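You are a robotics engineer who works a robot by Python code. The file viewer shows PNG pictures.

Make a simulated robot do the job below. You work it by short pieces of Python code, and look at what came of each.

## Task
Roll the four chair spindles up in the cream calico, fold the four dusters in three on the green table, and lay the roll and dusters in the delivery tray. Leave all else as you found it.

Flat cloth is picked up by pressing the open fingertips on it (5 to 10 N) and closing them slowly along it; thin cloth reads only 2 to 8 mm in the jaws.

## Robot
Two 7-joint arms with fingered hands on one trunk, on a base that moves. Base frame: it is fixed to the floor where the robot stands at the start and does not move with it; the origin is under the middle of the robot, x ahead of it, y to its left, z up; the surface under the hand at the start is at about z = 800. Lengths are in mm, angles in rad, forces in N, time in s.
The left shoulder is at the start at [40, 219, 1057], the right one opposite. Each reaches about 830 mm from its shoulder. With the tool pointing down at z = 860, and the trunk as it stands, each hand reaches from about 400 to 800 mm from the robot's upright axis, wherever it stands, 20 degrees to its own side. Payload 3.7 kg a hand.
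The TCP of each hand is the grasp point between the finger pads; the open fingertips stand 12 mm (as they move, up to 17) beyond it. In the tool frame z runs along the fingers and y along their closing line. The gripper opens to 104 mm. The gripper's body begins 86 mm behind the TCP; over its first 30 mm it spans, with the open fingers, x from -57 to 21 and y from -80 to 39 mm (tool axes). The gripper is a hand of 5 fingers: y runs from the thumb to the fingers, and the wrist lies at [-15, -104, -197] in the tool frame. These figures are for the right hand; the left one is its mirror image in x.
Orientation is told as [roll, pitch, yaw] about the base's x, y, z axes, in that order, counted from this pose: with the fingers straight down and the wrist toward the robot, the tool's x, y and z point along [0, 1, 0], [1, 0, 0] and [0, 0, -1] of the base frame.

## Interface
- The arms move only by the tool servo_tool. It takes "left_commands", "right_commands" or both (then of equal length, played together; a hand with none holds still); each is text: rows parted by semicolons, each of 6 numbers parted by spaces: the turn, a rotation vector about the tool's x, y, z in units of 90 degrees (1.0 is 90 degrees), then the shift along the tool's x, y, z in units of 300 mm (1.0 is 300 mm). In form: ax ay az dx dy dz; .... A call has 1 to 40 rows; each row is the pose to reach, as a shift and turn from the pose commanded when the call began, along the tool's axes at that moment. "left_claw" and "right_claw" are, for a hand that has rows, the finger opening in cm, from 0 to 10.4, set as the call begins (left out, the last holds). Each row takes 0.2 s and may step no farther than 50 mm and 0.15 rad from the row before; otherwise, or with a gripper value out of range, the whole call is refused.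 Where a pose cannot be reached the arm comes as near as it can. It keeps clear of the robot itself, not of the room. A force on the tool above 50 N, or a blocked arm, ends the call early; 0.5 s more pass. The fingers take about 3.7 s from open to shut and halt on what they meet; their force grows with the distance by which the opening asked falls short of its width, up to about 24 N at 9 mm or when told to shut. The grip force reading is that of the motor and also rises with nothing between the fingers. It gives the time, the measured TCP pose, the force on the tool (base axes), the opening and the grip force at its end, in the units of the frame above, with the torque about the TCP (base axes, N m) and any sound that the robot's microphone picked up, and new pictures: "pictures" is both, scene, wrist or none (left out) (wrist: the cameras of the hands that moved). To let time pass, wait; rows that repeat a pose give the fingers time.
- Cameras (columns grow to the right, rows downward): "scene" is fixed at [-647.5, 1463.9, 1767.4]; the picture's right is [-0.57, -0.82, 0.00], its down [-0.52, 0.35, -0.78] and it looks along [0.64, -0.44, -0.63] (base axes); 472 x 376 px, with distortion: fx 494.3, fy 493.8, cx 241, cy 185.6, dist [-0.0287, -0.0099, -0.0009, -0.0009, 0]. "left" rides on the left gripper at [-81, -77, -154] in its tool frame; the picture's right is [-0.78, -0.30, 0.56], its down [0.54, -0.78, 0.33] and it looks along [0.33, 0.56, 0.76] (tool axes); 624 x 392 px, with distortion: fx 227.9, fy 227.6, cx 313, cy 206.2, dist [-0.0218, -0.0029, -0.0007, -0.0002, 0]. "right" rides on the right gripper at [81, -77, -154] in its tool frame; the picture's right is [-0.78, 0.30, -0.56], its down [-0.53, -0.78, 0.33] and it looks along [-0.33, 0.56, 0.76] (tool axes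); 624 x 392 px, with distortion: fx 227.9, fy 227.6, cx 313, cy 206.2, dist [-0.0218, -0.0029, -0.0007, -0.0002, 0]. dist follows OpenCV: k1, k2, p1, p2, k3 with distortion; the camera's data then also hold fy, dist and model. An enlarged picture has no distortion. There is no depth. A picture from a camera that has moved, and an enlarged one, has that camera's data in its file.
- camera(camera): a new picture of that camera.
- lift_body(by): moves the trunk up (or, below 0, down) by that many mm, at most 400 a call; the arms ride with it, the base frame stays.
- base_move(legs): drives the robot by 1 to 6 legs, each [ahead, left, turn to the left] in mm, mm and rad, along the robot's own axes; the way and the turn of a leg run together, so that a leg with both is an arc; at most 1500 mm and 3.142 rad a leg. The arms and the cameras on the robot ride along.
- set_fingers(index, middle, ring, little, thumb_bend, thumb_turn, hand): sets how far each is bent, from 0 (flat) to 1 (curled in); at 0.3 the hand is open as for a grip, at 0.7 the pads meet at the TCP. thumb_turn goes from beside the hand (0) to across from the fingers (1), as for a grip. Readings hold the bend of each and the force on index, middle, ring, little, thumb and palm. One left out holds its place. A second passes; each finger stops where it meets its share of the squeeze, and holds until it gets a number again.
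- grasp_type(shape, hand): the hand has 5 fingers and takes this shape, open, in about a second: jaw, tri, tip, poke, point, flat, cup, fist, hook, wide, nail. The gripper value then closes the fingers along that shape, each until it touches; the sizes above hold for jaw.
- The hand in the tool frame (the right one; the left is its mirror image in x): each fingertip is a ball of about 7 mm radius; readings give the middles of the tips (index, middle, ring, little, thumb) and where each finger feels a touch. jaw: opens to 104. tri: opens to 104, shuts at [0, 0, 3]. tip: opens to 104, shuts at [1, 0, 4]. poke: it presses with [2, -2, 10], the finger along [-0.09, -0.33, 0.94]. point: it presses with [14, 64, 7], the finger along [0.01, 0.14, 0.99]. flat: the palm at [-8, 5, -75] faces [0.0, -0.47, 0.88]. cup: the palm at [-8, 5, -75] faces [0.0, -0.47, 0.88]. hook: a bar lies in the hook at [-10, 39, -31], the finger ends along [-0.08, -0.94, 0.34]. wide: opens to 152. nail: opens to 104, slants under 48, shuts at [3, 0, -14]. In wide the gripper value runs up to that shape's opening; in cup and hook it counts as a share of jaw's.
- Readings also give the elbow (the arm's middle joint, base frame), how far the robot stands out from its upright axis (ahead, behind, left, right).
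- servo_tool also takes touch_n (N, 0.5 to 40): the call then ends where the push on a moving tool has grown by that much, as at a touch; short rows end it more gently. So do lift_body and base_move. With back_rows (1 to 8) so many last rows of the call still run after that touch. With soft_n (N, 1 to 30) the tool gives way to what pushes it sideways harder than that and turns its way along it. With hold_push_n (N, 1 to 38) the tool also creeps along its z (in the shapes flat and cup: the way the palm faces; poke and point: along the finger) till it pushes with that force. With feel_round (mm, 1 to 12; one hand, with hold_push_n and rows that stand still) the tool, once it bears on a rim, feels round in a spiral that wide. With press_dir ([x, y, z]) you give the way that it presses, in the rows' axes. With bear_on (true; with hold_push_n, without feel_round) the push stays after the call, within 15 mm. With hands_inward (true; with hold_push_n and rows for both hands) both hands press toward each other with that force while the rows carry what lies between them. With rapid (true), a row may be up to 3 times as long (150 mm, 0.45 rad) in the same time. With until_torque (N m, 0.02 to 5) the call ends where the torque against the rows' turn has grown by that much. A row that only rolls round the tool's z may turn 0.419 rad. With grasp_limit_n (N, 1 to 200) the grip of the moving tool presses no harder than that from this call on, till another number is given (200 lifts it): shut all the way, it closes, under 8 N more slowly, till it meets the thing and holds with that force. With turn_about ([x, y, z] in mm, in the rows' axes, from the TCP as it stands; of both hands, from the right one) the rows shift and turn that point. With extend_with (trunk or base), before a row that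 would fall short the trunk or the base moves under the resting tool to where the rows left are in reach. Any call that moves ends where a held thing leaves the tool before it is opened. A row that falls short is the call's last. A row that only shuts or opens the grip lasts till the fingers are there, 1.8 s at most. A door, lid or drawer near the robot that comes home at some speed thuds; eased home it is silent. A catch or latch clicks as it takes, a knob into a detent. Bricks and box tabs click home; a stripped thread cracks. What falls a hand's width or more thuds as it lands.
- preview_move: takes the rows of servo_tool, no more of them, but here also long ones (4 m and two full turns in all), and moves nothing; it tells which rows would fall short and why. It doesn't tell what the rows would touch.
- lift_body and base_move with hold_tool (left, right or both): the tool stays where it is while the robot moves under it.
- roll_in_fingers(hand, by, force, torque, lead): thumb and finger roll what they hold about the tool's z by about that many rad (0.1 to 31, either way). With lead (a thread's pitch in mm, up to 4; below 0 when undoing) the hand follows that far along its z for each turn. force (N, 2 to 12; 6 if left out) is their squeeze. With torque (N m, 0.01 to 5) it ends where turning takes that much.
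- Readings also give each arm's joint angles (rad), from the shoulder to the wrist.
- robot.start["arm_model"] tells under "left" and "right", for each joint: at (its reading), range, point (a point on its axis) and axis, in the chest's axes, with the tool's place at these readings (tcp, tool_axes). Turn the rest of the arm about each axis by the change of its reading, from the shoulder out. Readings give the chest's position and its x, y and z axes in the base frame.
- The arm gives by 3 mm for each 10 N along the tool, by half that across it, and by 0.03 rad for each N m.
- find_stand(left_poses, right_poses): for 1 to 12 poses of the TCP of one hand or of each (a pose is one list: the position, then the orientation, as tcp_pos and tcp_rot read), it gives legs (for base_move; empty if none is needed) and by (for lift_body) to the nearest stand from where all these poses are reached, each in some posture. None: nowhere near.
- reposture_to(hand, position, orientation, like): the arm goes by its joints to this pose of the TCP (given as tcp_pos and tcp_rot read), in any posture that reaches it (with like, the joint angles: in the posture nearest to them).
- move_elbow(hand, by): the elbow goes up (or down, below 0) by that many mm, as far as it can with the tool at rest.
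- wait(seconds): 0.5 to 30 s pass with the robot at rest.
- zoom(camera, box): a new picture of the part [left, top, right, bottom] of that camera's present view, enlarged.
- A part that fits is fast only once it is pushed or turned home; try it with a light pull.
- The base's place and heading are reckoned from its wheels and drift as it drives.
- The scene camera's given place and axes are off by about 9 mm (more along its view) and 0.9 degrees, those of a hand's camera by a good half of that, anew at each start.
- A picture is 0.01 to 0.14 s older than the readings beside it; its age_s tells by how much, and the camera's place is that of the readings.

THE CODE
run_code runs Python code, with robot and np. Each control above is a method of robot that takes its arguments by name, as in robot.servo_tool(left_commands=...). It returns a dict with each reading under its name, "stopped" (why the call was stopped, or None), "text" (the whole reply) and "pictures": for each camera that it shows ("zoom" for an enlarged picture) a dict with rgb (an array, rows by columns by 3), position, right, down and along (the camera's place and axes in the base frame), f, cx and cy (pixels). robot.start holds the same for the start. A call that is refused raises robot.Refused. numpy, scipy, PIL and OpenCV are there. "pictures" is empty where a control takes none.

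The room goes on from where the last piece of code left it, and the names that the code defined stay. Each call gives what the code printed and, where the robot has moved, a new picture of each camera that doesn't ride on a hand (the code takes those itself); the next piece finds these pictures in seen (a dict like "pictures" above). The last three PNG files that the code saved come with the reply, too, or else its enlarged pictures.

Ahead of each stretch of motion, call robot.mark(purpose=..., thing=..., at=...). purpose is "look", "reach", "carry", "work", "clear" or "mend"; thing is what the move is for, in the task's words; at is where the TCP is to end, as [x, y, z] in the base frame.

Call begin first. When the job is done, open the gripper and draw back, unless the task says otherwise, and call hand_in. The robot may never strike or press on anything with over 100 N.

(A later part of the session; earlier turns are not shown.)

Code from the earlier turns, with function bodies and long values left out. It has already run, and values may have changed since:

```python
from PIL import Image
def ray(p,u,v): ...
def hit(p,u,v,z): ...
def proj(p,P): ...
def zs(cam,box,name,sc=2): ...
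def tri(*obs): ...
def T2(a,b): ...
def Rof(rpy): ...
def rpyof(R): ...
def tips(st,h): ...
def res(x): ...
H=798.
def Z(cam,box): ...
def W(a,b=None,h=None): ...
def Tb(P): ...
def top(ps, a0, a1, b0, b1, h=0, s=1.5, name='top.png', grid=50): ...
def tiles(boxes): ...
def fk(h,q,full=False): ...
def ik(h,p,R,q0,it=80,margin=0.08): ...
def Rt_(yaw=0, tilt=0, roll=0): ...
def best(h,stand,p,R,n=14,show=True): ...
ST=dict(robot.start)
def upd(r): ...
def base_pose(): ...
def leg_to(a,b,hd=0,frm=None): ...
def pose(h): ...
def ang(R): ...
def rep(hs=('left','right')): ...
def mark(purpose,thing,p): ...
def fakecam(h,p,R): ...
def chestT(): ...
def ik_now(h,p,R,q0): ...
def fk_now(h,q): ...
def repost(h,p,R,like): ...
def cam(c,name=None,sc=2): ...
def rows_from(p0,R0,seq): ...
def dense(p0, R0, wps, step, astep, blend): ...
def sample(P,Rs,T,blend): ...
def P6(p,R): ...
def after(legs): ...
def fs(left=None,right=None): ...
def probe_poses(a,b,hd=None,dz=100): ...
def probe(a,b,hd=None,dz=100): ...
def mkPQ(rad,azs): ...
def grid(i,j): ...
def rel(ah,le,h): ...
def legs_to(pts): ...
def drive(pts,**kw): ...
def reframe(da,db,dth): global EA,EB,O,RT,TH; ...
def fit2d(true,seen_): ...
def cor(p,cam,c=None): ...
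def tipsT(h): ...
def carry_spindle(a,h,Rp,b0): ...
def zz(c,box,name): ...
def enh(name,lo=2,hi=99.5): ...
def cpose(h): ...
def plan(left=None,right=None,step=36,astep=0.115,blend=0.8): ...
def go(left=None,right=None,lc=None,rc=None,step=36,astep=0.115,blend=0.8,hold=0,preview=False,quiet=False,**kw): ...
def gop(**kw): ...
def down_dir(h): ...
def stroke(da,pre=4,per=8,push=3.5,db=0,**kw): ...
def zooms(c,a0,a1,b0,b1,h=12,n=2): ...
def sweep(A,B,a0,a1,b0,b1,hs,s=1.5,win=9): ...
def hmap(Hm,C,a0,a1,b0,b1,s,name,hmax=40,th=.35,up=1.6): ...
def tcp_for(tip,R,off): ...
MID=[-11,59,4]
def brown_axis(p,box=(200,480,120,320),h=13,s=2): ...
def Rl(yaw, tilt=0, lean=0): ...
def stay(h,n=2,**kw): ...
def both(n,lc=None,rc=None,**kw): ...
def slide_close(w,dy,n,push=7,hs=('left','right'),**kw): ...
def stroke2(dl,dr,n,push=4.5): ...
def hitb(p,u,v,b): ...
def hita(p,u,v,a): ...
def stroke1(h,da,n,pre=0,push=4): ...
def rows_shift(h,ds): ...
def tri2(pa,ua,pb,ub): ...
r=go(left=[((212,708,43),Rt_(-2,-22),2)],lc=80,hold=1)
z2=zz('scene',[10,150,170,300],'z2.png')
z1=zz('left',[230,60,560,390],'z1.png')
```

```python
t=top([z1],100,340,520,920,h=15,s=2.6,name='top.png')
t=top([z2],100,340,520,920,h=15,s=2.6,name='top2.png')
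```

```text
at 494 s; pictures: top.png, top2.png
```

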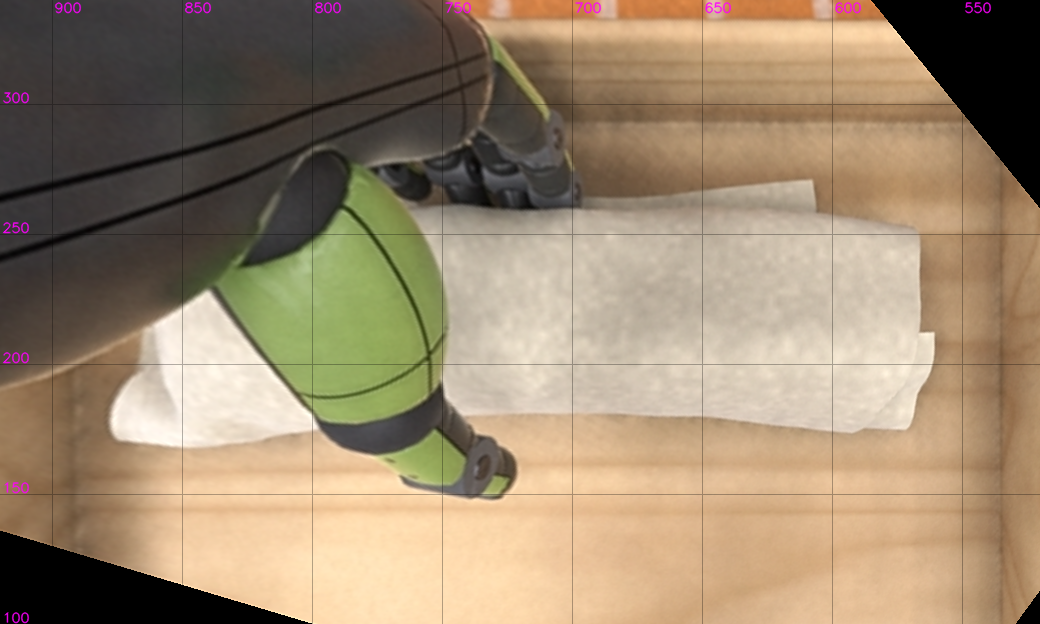

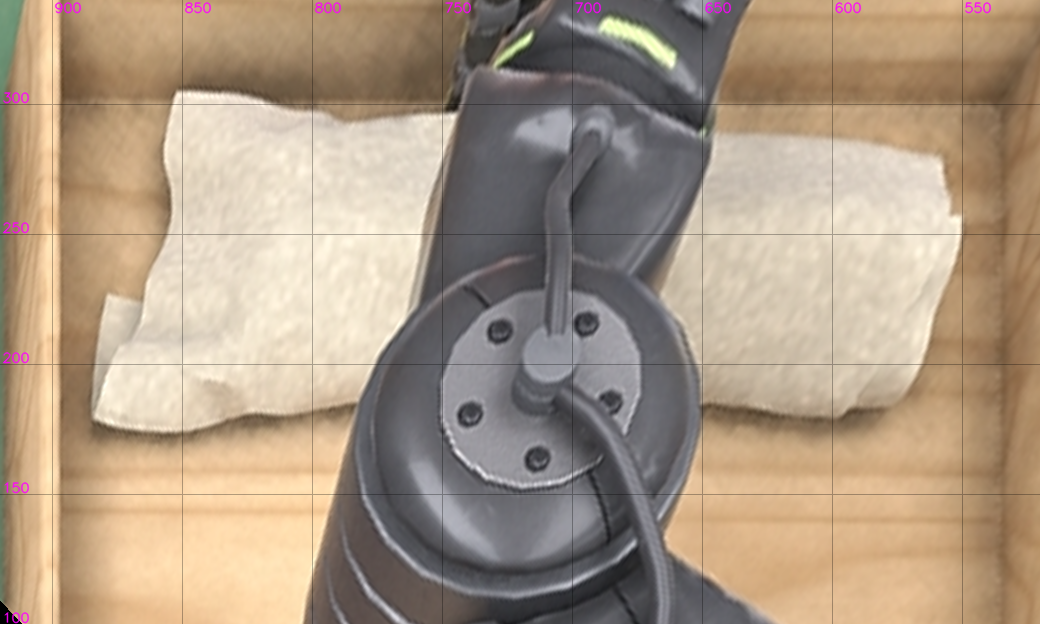

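```python
mark('carry','calico roll',[255,706,52])
r=gop(left=[((217,707,62),Rt_(-2,-17),10),((212,706,88),Rt_(-1,5)),((204,706,70),Rt_(0,28)),((208,706,52.5),Rt_(0,32),12),((255,706,52.5),Rt_(0,32),8)],lc=104,blend=0.5)
print([l for l in r['text'].split('\n') if 'heard' in l])
print(np.round(tipsT('left'),1))
z2=zz('scene',[10,150,170,300],'z2.png')
z1=zz('left',[230,120,600,392],'z1.png')
```

```text
18 rows; every row is in reach
t 498.2 stopped None base [-424.3  439.6   -8.7] chest 1052.1
  left [254.9 706.5  52.9] [-0.4 32.   0.3] F [-0.1 -0.3  1.6] w 99.9 gf 0.0 ff [0.0, 0.0, 0.0, 0.0, 0.0, 0.0] q [ 1.22  1.12 -1.39  1.7   0.24 -0.75  1.34]
[]
[[306.6 700.7  81.8]
 [306.9 717.7  80.7]
 [304.7 734.5  84.5]
 [293.2 749.8  99.9]
 [205.3 707.5  21. ]]
at 499 s; pictures: scene, z2.png, z1.png
```

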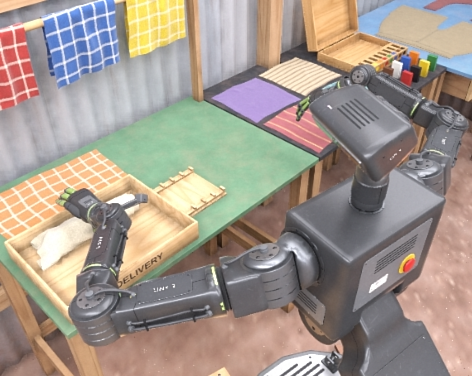

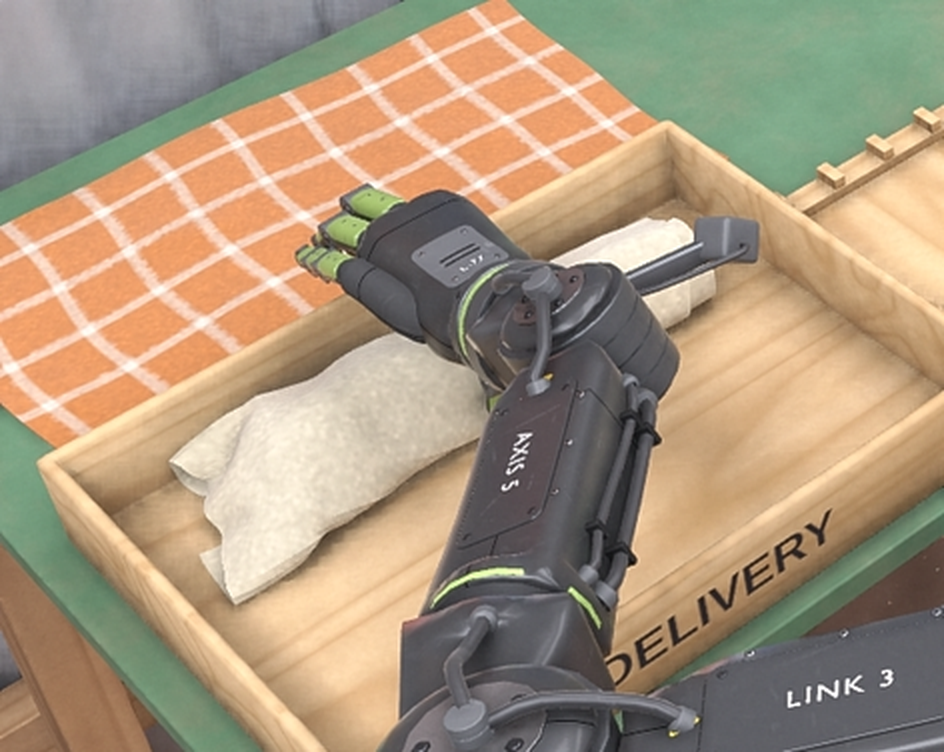

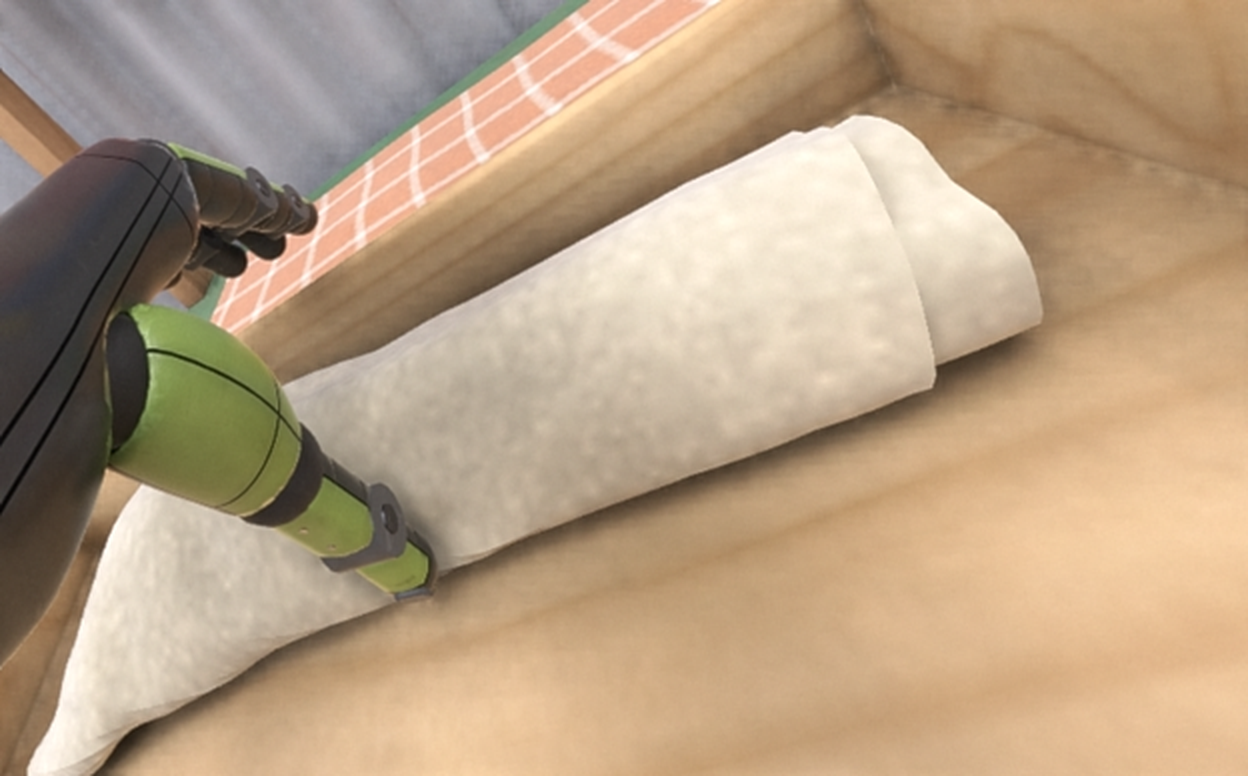

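```python
from PIL import ImageDraw
def dragsim(P0,path,c0,th0,Lc=410,Wc=255,cl=128,ds=4):
    # th: direction of long axis from held edge to tail ; c0 centre
    c=np.array(c0,float); th=th0; P=np.array(P0,float)
    Rm=lambda t: np.array([[np.cos(t),-np.sin(t)],[np.sin(t),np.cos(t)]])
    loc=Rm(th).T@(P-c); out=[(c.copy(),th,P.copy())]
    for Q in path:
        Q=np.array(Q,float); n=int(np.linalg.norm(Q-P)/ds)+1; d=(Q-P)/n
        for i in range(n):
            r=Rm(th)@loc
            w=(r[0]*d[1]-r[1]*d[0])/(cl**2+r@r)
            th+=w; P=P+d; c=P-Rm(th)@loc
        out.append((c.copy(),th,P.copy()))
    cs=[]
    for c,t,P in out:
        cs.append((np.array([c+Rm(t)@np.array([sx*Lc/2,sy*Wc/2]) for sx,sy in [(-1,-1),(-1,1),(1,1),(1,-1)]]),np.degrees(t),P))
    return cs
def drawdrag(cs,name):
    s=0.9; im=Image.new('RGB',(int(1100*s),int(800*s)),'white'); d=ImageDraw.Draw(im)
    f=lambda p:((1000-p[1])*s,(680-p[0])*s)
    def rect(a0,a1,b0,b1,col): d.polygon([f((a0,b0)),f((a0,b1)),f((a1,b1)),f((a1,b0))],outline=col)
    rect(0,620,0,940,'green'); rect(13,314,523,915,'brown'); rect(80,250,338,500,'brown'); rect(555,580,0,25,'brown')
    for C,t,P in cs:
        d.polygon([f(p) for p in C],outline='orange'); d.line([f(C[0]),f(C[1])],fill='red',width=2); x,y=f(P); d.ellipse([x-3,y-3,x+3,y+3],fill='blue')
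    im.save(name)
cs=dragsim((455,522),[(440,400),(400,290),(340,190),(270,125),(190,105),(100,125),(15,170)],(452,689),np.pi/2)
for C,t,P in cs: print(np.round(t),np.round(C).tolist())
drawdrag(cs,'drag.png')
zo=zz('scene',[0,130,160,260],'z2.png')
print([np.round(Tb(hit(zo,u/2,v/2,H+2))) for u,v in [(0,0)]])
```

```text
90.0 [[580.0, 484.0], [324.0, 484.0], [324.0, 894.0], [580.0, 894.0]]
87.0 [[562.0, 356.0], [308.0, 369.0], [329.0, 778.0], [584.0, 765.0]]
81.0 [[517.0, 232.0], [265.0, 274.0], [332.0, 678.0], [584.0, 637.0]]
73.0 [[447.0, 117.0], [204.0, 193.0], [327.0, 584.0], [570.0, 508.0]]
64.0 [[365.0, 35.0], [136.0, 149.0], [319.0, 516.0], [547.0, 402.0]]
51.0 [[263.0, -3.0], [65.0, 157.0], [322.0, 476.0], [521.0, 316.0]]
35.0 [[139.0, 1.0], [-5.0, 211.0], [332.0, 443.0], [477.0, 233.0]]
18.0 [[16.0, 40.0], [-61.0, 283.0], [330.0, 407.0], [407.0, 164.0]]
[array([931., 655.,   2.])]
at 501 s; pictures: drag.png, z2.png
```

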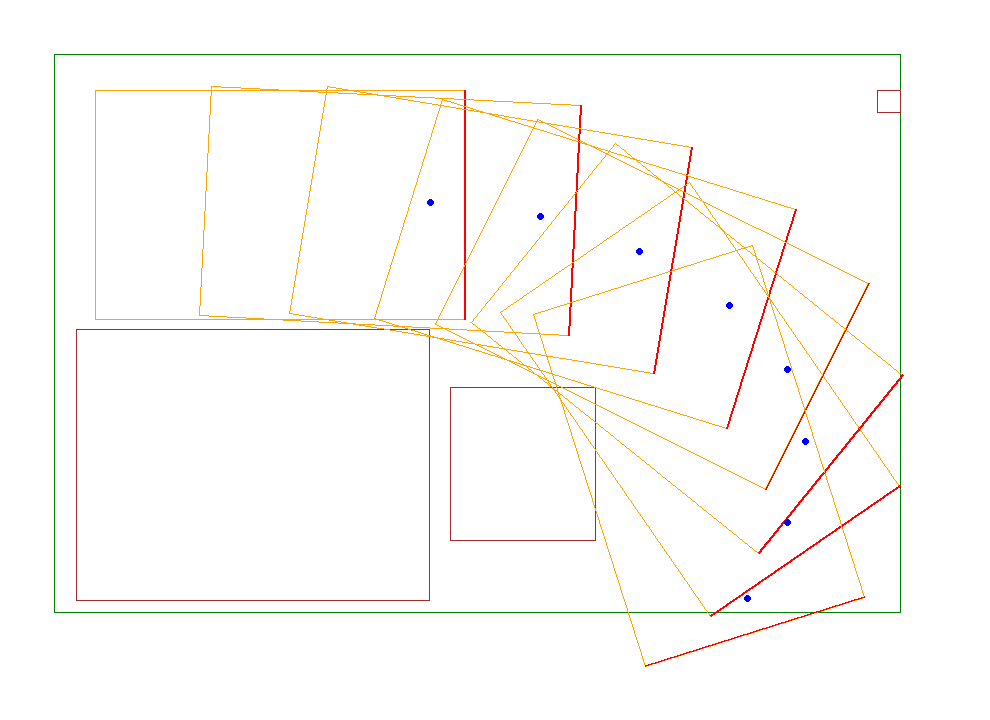

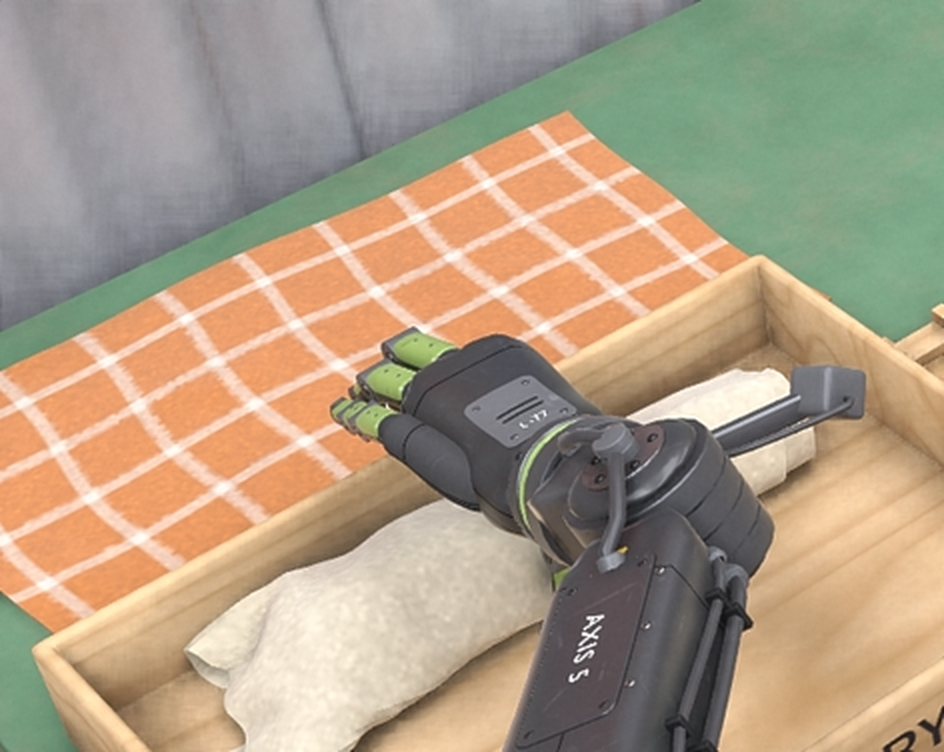

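```python
print(MID)
MID=np.array([10.7,105.9,-19.6])
q=np.array(ST['left_joints']) if 'left_joints' in ST else None
print([k for k in ST.keys()])
print(ST['text'][:2500])
```

```text
[-11, 59, 4]
['stopped', 'text', 't', 'left_tcp_pos', 'left_tcp_rot', 'left_force', 'left_moment', 'left_gripper_width', 'left_gripper_force', 'left_shape', 'left_bend', 'left_finger forces', 'left_fingertips', 'left_joint angles', 'left_elbow', 'right_tcp_pos', 'right_tcp_rot', 'right_force', 'right_moment', 'right_gripper_width', 'right_gripper_force', 'right_shape', 'right_bend', 'right_finger forces', 'right_fingertips', 'right_joint angles', 'right_elbow', 'trunk travel left (down, up)', 'robot x, y, heading', 'stands out', 'chest position', 'chest axes', 'pictures', 'arm_model', 'stops so far', 'stopped in leg 1', "left joints allow a turn about the tool's z of", "right joints allow a turn about the tool's z of", 'right_touch', 'stopped in row 6 (right hand)', 'left_mean force', 'right_mean force', 'stopped in row 5 (right hand)', 'left_touch', 'stopped in row 4 (left hand)', 'heard', 'stopped in row 17 (right hand)', 'stopped in row 6 (left hand)', 'stopped in row 5 (left hand)']
t: 498.2
left_tcp_pos: [418.1, 1246.1, 850.9]
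left_tcp_rot: [0.005, -0.559, 0.183]
left_force: [0.0, -0.3, 1.6]
left_moment: [-0.02, 0.29, 0.03]
left_gripper_width: 99.9
left_gripper_force: 0.0
left_shape: jaw
left_bend: [0.3, 0.3, 0.3, 0.3, 0.14, 0.97]
left_finger forces: [0.0, 0.0, 0.0, 0.0, 0.0, 0.0]
left_fingertips: [[-5.5, 59.1, 2.9], [11.5, 58.8, 4.0], [28.3, 58.8, -0.3], [43.6, 57.1, -19.5], [0.6, -59.0, 0.7]]
left_joint angles: [1.215, 1.117, -1.391, 1.705, 0.241, -0.754, 1.339]
left_elbow: [-30.9, 1358.0, 1001.0]
right_tcp_pos: [362.5, 470.5, 887.1]
right_tcp_rot: [0.002, -0.098, 0.574]
right_force: [0.0, 0.2, 0.3]
right_moment: [-0.05, 0.01, 0.0]
right_gripper_width: 95.2
right_gripper_force: 0.0
right_shape: jaw
right_bend: [0.32, 0.3, 0.3, 0.3, 0.34, 0.97]
right_finger forces: [0.0, 0.1, 0.0, 0.0, 0.0, 0.0]
right_fingertips: [[5.7, 58.0, 1.9], [-11.2, 59.9, 3.3], [-28.5, 60.3, 0.6], [-44.2, 57.3, -19.2], [0.5, -59.0, 2.2]]
right_joint angles: [1.267, 1.213, -1.087, 1.414, 1.724, -1.059, -0.426]
right_elbow: [-17.9, 351.9, 1023.0]
left joints allow a turn about the tool's z of: [0.524, -2.967]
trunk travel left (down, up): [-290.0, 181.0]
robot x, y, heading: [-198.7, 856.1, 0.037]
stands out: [700.0, 400.0, 570.0, 570.0]
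chest position: [-202.7, 857.0, 1052.1]
chest axes: [[0.9993, 0.0364, 0.0013], [-0.0364, 0.9993, -0.0015], [-0.0013, 0.0015, 1.0]]
stops so far: 4
at 501 s; pictures: none, as the robot has not moved
```

```python
AMs=robot.start['arm_model']
print([ (np.round(j['range'],2).tolist()) for j in (AMs['left']['joints'] if 'joints' in AMs['left'] else [])] or AMs['left'].keys())
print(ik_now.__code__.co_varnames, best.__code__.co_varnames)
FM=np.array([10.7,105.9,-19.6])
path=[((445,520),-8,-6),((430,400),-18,-4),((390,290),-28,-3),((335,195),-36,-3),((265,128),-44,-4),((190,108),-50,-8),((100,125),-54,-12),((20,165),-58,-14)]
q=np.array(ST['left_joint angles'])
for (a,b),yw,tl_ in path:
    R=Rt_(yw,tl_); p=np.array([a,b,10.])-R@FM
    res_=ik_now('left',p,R,q); 
    print((a,b),np.round(p),[np.round(x,2) for x in res_])
    q=res_[0]
```

```text
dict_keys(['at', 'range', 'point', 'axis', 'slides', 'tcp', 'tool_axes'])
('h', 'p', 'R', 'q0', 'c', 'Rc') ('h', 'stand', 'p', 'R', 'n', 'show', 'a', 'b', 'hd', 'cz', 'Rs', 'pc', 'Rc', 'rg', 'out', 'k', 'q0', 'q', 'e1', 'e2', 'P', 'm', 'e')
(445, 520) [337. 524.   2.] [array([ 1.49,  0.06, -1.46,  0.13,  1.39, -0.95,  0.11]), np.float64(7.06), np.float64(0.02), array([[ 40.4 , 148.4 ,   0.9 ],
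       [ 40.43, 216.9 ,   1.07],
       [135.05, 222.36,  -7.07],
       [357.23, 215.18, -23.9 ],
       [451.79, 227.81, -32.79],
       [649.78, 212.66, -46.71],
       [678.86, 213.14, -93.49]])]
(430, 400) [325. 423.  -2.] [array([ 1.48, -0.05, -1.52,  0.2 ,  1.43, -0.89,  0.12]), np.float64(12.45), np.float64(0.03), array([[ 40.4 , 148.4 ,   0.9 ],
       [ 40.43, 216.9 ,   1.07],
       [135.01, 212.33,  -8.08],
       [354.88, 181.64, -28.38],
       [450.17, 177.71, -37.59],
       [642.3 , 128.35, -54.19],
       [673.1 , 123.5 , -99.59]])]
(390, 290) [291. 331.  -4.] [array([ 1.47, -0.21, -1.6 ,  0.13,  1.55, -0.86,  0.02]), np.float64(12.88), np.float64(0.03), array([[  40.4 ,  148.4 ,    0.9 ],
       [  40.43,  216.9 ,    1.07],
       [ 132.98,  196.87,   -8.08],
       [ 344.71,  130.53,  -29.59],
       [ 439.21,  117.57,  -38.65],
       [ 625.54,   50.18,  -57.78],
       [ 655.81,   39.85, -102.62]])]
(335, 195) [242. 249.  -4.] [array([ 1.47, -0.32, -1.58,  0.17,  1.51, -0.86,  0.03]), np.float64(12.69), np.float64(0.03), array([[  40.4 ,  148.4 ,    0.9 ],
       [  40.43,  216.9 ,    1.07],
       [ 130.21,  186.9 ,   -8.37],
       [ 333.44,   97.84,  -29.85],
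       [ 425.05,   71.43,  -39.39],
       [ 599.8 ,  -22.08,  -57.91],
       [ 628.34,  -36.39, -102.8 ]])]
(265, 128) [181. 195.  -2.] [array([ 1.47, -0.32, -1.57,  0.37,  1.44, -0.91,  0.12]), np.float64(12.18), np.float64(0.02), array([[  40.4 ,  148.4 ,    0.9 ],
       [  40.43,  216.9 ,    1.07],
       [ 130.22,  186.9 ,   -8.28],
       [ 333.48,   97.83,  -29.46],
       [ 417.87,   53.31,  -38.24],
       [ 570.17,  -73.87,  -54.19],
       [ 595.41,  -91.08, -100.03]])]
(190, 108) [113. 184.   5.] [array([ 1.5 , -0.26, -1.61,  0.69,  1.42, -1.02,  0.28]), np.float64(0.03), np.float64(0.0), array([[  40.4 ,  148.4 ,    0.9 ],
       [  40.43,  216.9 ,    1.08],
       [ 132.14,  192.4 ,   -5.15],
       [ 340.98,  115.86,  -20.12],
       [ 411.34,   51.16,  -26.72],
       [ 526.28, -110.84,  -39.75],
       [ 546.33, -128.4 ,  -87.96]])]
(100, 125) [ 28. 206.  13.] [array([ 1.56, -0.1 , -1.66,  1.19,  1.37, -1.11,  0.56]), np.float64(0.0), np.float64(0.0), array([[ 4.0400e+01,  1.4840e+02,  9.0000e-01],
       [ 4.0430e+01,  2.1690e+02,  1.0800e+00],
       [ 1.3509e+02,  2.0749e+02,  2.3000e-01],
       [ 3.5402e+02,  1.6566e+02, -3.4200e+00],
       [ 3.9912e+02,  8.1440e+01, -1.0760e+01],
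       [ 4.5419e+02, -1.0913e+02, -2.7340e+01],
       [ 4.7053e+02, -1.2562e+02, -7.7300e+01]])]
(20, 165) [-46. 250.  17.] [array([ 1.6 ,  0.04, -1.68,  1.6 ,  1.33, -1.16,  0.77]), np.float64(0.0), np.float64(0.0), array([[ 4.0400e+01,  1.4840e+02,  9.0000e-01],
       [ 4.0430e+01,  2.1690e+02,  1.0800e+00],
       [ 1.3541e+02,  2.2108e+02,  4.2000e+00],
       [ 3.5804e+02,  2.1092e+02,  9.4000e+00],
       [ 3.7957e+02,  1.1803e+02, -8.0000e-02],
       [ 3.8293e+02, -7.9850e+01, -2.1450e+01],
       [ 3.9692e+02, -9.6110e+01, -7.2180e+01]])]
at 501 s; pictures: none, as the robot has not moved
```

```python
print(np.round(AMs['left']['range'],2).tolist()); print(np.round(AMs['right']['range'],2).tolist())
path=[((418,520),-10,-7),((412,420),-17,2),((392,320),-25,8),((345,215),-35,8),((275,140),-43,6),((195,115),-48,0),((110,130),-52,-6),((30,180),-55,-10)]
q=np.array(ST['left_joint angles'])
for (a,b),yw,tl_ in path:
    R=Rt_(yw,tl_); p=np.array([a,b,10.])-R@FM
    q,e1,e2,Pj=ik_now('left',p,R,q); 
    print((a,b),np.round(p),np.round(q,2),round(e1,1))
cs=dragsim(path[0][0],[x[0] for x in path[1:]],(452,689),np.pi/2)
for C,t,P in cs: print(np.round(t),np.round(C).tolist())
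```

```text
[[-1.15, 2.97], [-0.4, 2.57], [-2.57, 2.57], [0.03, 2.51], [-2.86, 2.86], [-2.01, 2.01], [-3.0, 3.0]]
[[-1.15, 2.97], [-0.4, 2.57], [-2.57, 2.57], [0.03, 2.51], [-2.86, 2.86], [-2.01, 2.01], [-3.0, 3.0]]
(418, 520) [310. 528.   3.] [ 1.48  0.26 -1.5   0.55  1.33 -1.02  0.31] 0.0
(412, 420) [308. 441. -13.] [ 1.44  0.2  -1.56  0.67  1.22 -0.83  0.46] 0.0
(392, 320) [295. 353. -24.] [ 1.4   0.06 -1.58  0.64  1.15 -0.69  0.48] 0.0
(345, 215) [255. 265. -24.] [ 1.39 -0.12 -1.55  0.52  1.23 -0.67  0.3 ] 0.0
(275, 140) [192. 203. -21.] [ 1.4  -0.17 -1.58  0.65  1.21 -0.73  0.36] 0.0
(195, 115) [116. 187. -10.] [ 1.45 -0.13 -1.62  0.94  1.19 -0.89  0.51] 0.0
(110, 130) [ 35. 208.   2.] [ 1.5  -0.03 -1.63  1.3   1.19 -1.05  0.68] 0.0
(30, 180) [-41. 262.   9.] [ 1.54  0.12 -1.65  1.7   1.18 -1.17  0.86] 0.0
90.0 [[580.0, 484.0], [324.0, 484.0], [324.0, 894.0], [580.0, 894.0]]
92.0 [[575.0, 391.0], [320.0, 380.0], [302.0, 790.0], [557.0, 801.0]]
92.0 [[555.0, 289.0], [300.0, 281.0], [287.0, 691.0], [542.0, 699.0]]
87.0 [[504.0, 170.0], [250.0, 185.0], [273.0, 594.0], [528.0, 579.0]]
78.0 [[425.0, 71.0], [176.0, 125.0], [263.0, 525.0], [512.0, 471.0]]
66.0 [[327.0, 15.0], [95.0, 121.0], [265.0, 494.0], [497.0, 389.0]]
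50.0 [[211.0, -1.0], [15.0, 162.0], [278.0, 477.0], [474.0, 314.0]]
32.0 [[86.0, 24.0], [-50.0, 240.0], [296.0, 459.0], [432.0, 244.0]]
at 501 s; pictures: none, as the robot has not moved
```

```python
mark('clear','calico roll',[235,700,95])
r=gop(left=[((238,706,66),Rt_(0,30),16),((232,690,115),Rt_(-3,20)),((285,560,115),Rt_(-9,-3))])
mark('reach','orange duster',[310,528,3])
r=robot.grasp_type(shape='flat',hand='left'); upd(r); rep(['left'])
pl=cam('left','l.png')
z2=zz('scene',[10,150,170,300],'z2.png')
t=top([pl],250,650,300,700,h=2,s=2,name='top.png')
```

```text
9 rows; every row is in reach
t 504.1 stopped None base [-424.3  439.5   -8.7] chest 1053.0
  left [285.1 558.8 114.9] [-9.1 -2.7 -0.2] F [-0.1  0.   0. ] w 103.9 gf 0.1 ff [0.0, 0.0, 0.0, 0.0, 0.1, 0.1] q [ 1.61  0.51 -1.4   1.    1.22 -1.21  0.5 ]
t 505.1 stopped None base [-424.2  439.6   -8.7] chest 1053.0
  left [285.1 559.2 115.1] [-9.  -2.6 -0.2] F [ 0.   0.2 -0.1] w 96.0 gf 0.1 ff [0.0, 0.0, 0.0, 0.0, 0.0, 0.0] q [ 1.61  0.51 -1.4   1.    1.22 -1.21  0.51]
at 506 s; pictures: scene, l.png, z2.png, top.png
```

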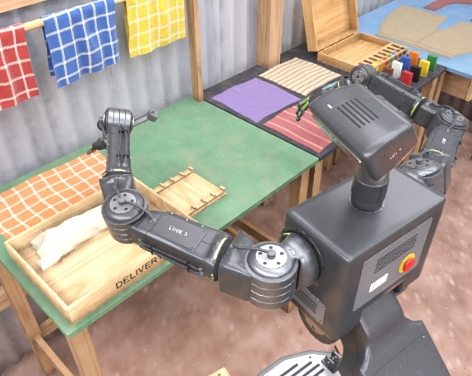

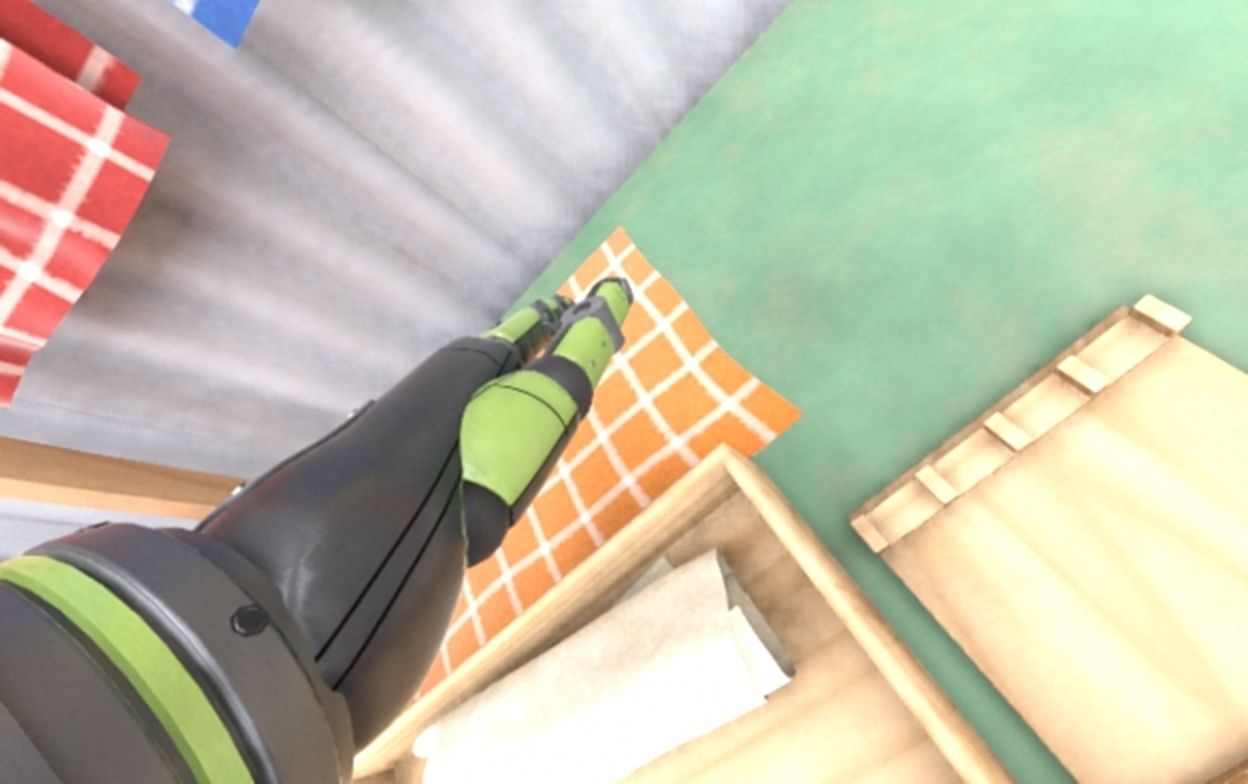

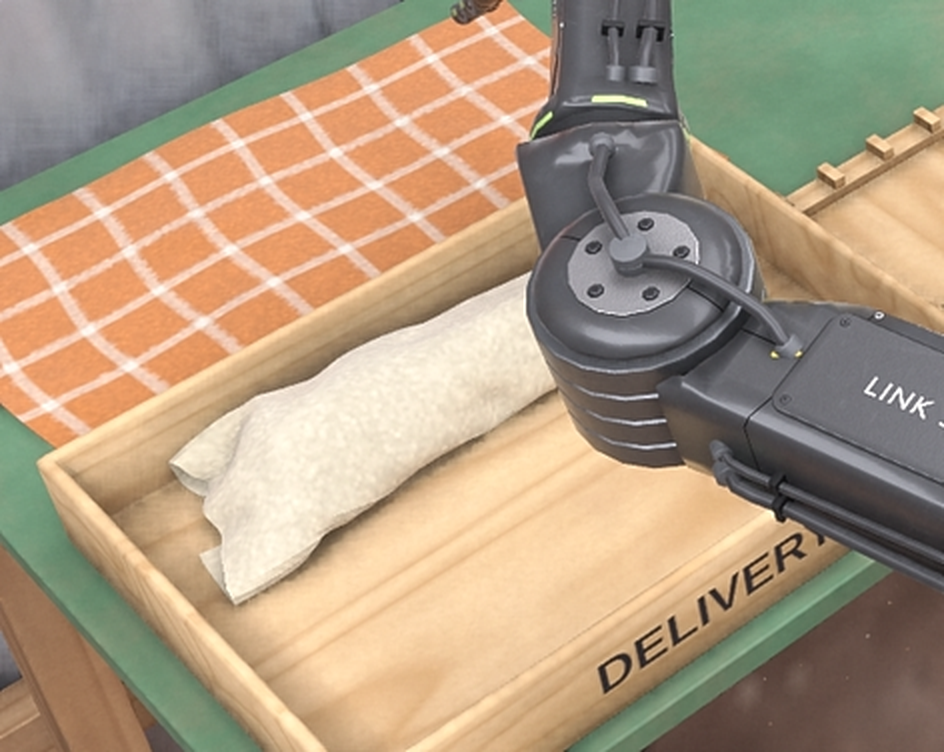

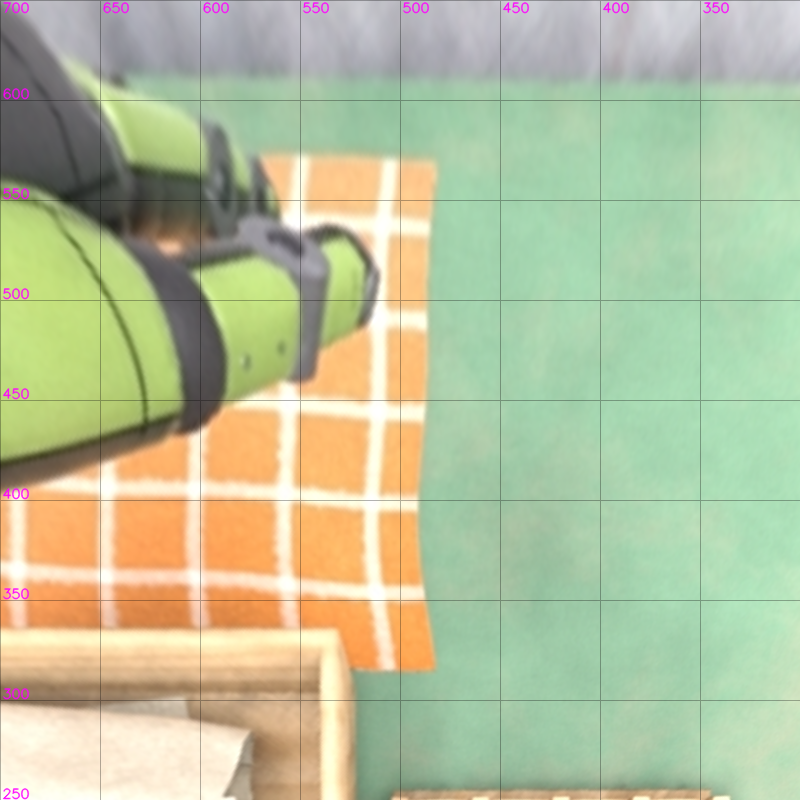

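```python
zr=zz('left',[320,260,420,370],'z1.png')
zRed=zz('left',[0,0,140,110],'z3.png')
zS=zz('scene',[0,0,200,130],'z2.png')
```

```text
at 510 s; pictures: z1.png, z3.png, z2.png
```

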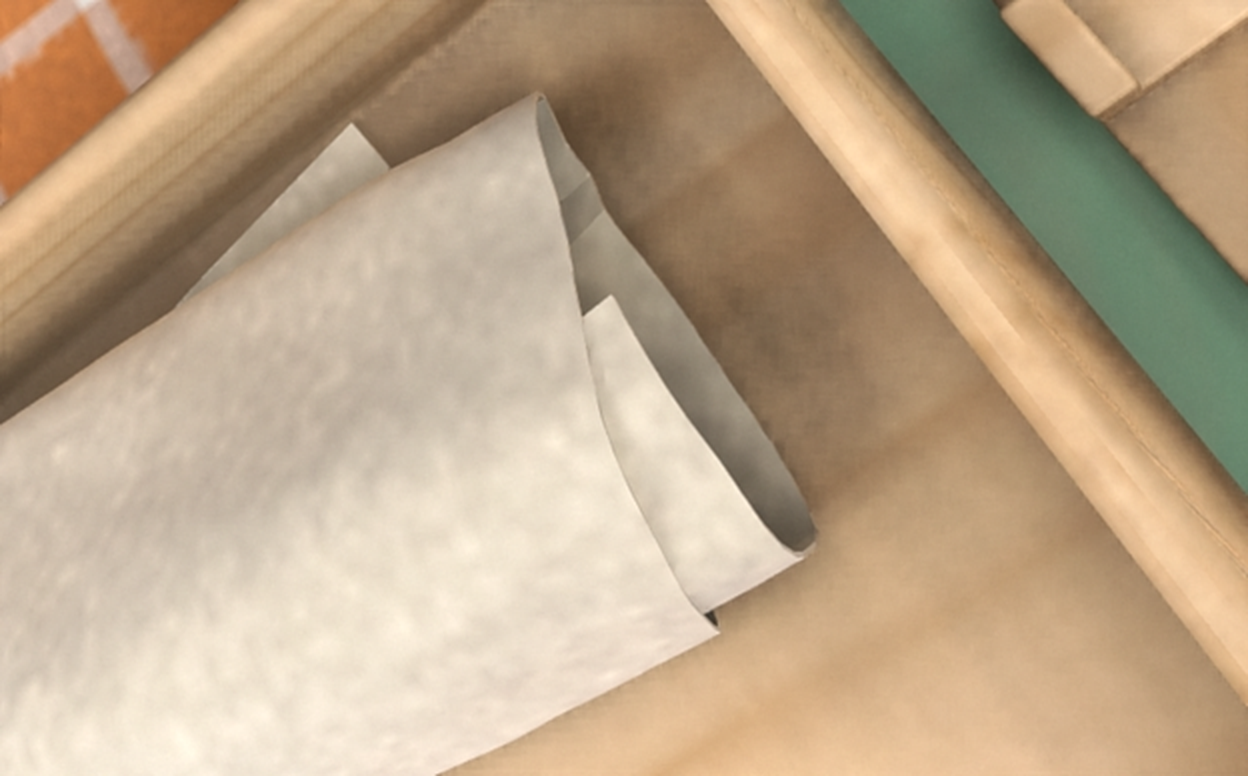

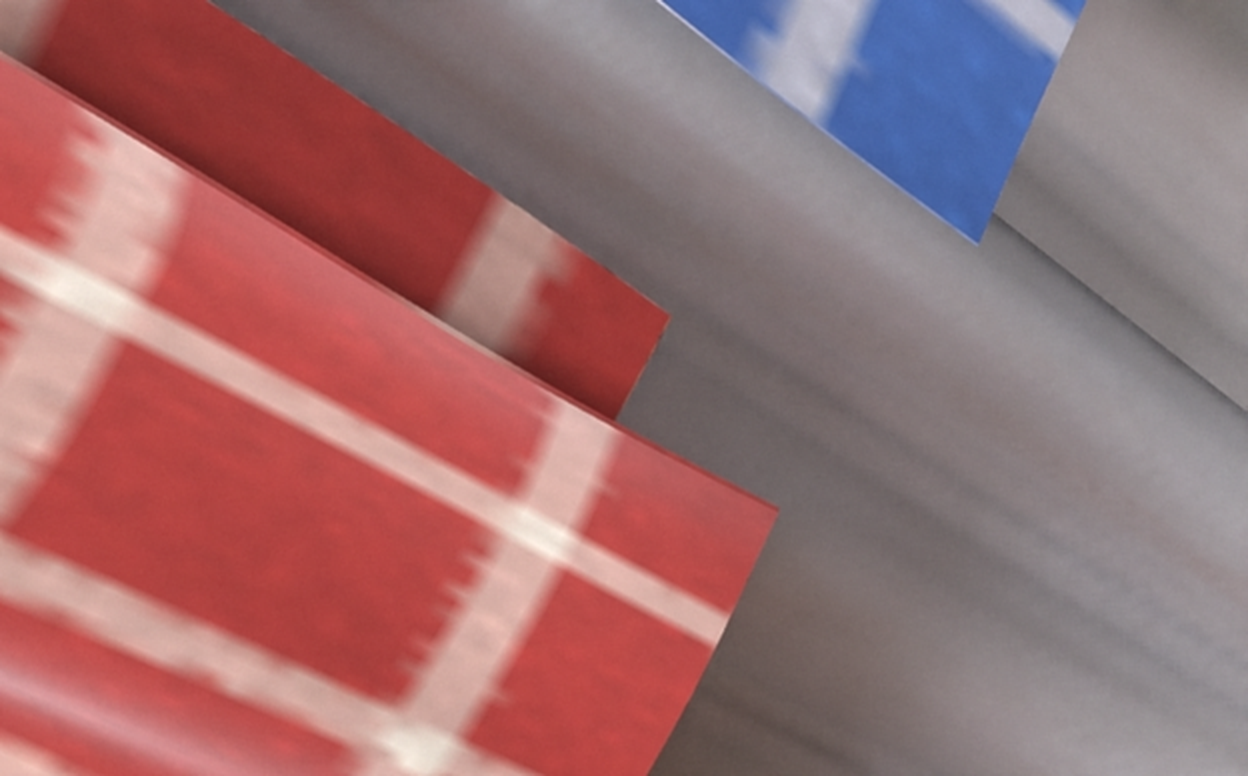

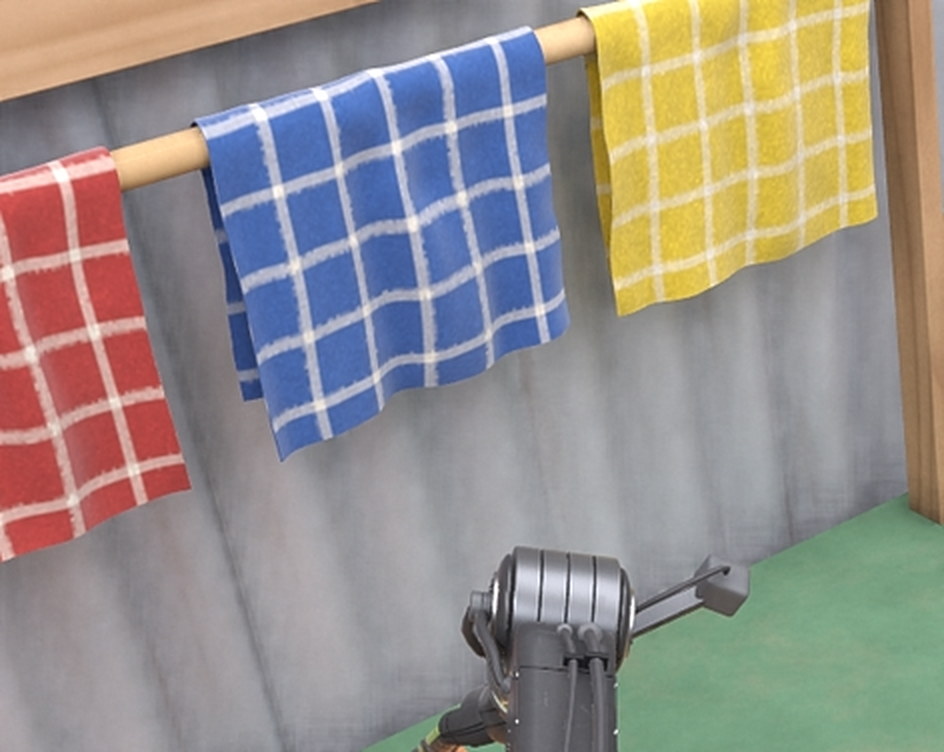

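```python
def dnv(h):
    p,R=cpose(h); return (R.T@np.array([0,0,-1.])).tolist()
def ft(a,b,hh,yw,tl_,off=FM):
    R=Rt_(yw,tl_); return (np.array([a,b,hh],float)-R@off,R)
r=gop(left=[ft(418,534,50,-10,-8),ft(421,532,16,-10,-8)+(12,)])
print(np.round(tipsT('left'),1))
r=go(left=[ft(421,532,10,-10,-8)+(2,)],hold=2,hold_push_n=3,press_dir=dnv('left'))
print(np.round(tipsT('left'),1))
z1=zz('left',[220,60,480,260],'z1.png')
```

```text
7 rows; every row is in reach
t 513.5 stopped None base [-424.3  439.6   -8.7] chest 1053.3
  left [313.5 540.2  10.5] [-9.9 -8.1  0.2] F [ 0.1  0.1 -0.1] w 0.0 gf 0.0 ff [0.0, 0.1, 0.1, 0.0, 0.0, 0.0] q [ 1.47  0.23 -1.36  0.47  1.25 -1.07  0.23]
[[406.2 512.   18.8]
 [421.2 533.   14.9]
 [416.6 555.5  18.8]
 [402.7 579.6  35.9]
 [368.2 490.3  49.4]]
t 515.5 stopped None base [-424.2  439.6   -8.7] chest 1053.3
  left [315.  540.3   3.8] [-9.9 -7.2  0.3] F [ 0.5 -0.1  3.3] w 0.0 gf 0.2 ff [0.1, 0.1, 0.0, 0.0, 0.0, 0.0] q [ 1.45  0.24 -1.36  0.48  1.24 -1.04  0.24]
[[407.  512.2  13.8]
 [423.8 531.7  10.2]
 [418.  555.5  13.7]
 [403.8 579.6  30.6]
 [369.  490.3  43.6]]
at 516 s; pictures: scene, z1.png
```

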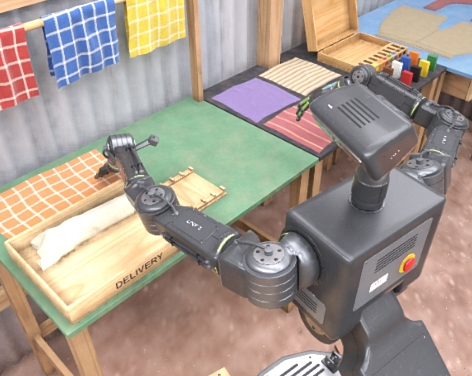

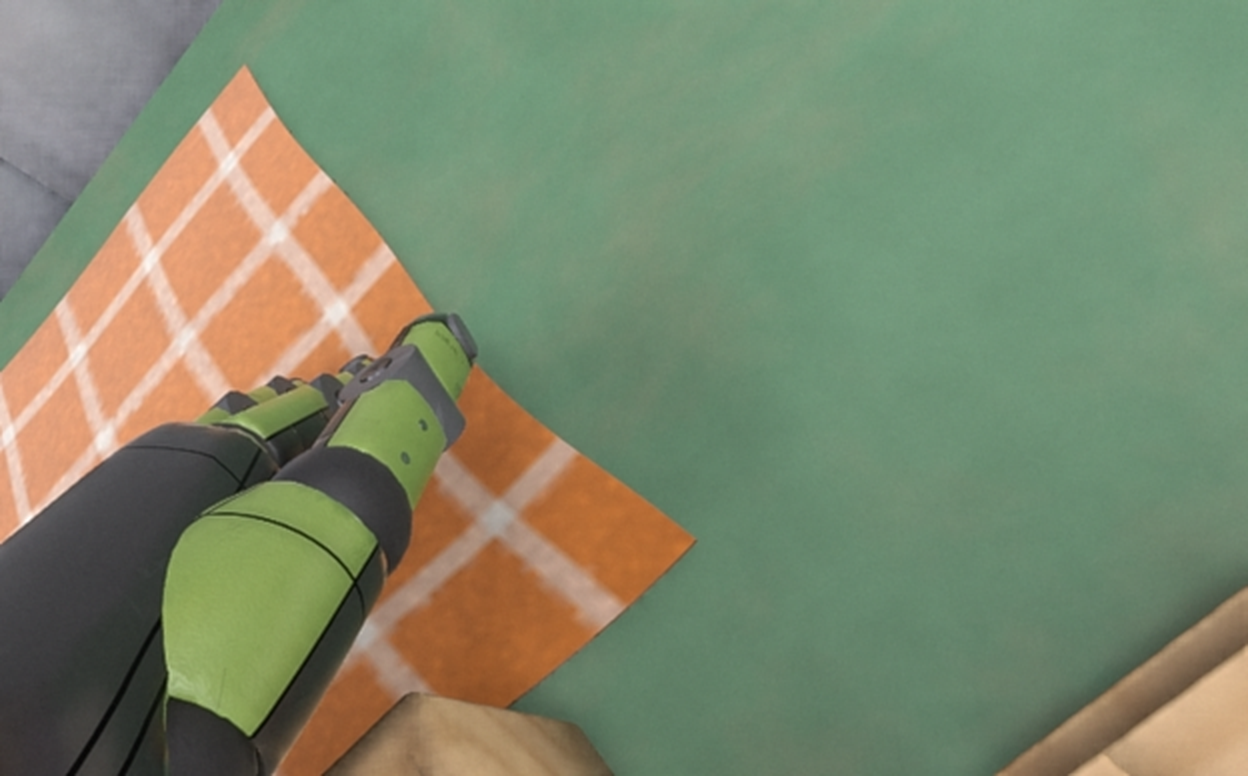

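```python
mark('carry','orange duster',[200,210,-20])
wp=[ft(422,430,9.5,-17,1),ft(398,325,9.5,-26,7),ft(350,222,9.5,-37,7),ft(285,150,9.5,-46,5)]
r=go(left=wp,step=24,preview=True)
r=go(left=wp,step=24,hold_push_n=3,press_dir=dnv('left'))
print(np.round(tipsT('left'),1))
pl=cam('left','l.png')
z2=zz('scene',[60,80,330,260],'z2.png')
t=top([z2],-50,650,-50,750,h=2,s=1.3,name='top.png')
```

```text
17 rows; every row is in reach
t 520.3 stopped None base [-424.3  439.6   -8.7] chest 1053.3
  left [203.3 215.6 -19.2] [-45.9   4.4  -0.7] F [0.4 0.2 0.7] w 0.0 gf 0.1 ff [0.1, 1.1, 0.1, 0.1, 0.0, 0.0] q [ 1.33 -0.2  -1.28  0.54  1.12 -0.81  0.09]
[[258.8 141.9  10. ]
 [284.2 147.5   8.6]
 [293.1 170.6   9.8]
 [293.9 200.8  22.3]
 [211.9 150.7  32.9]]
at 521 s; pictures: scene, l.png, z2.png, top.png
```

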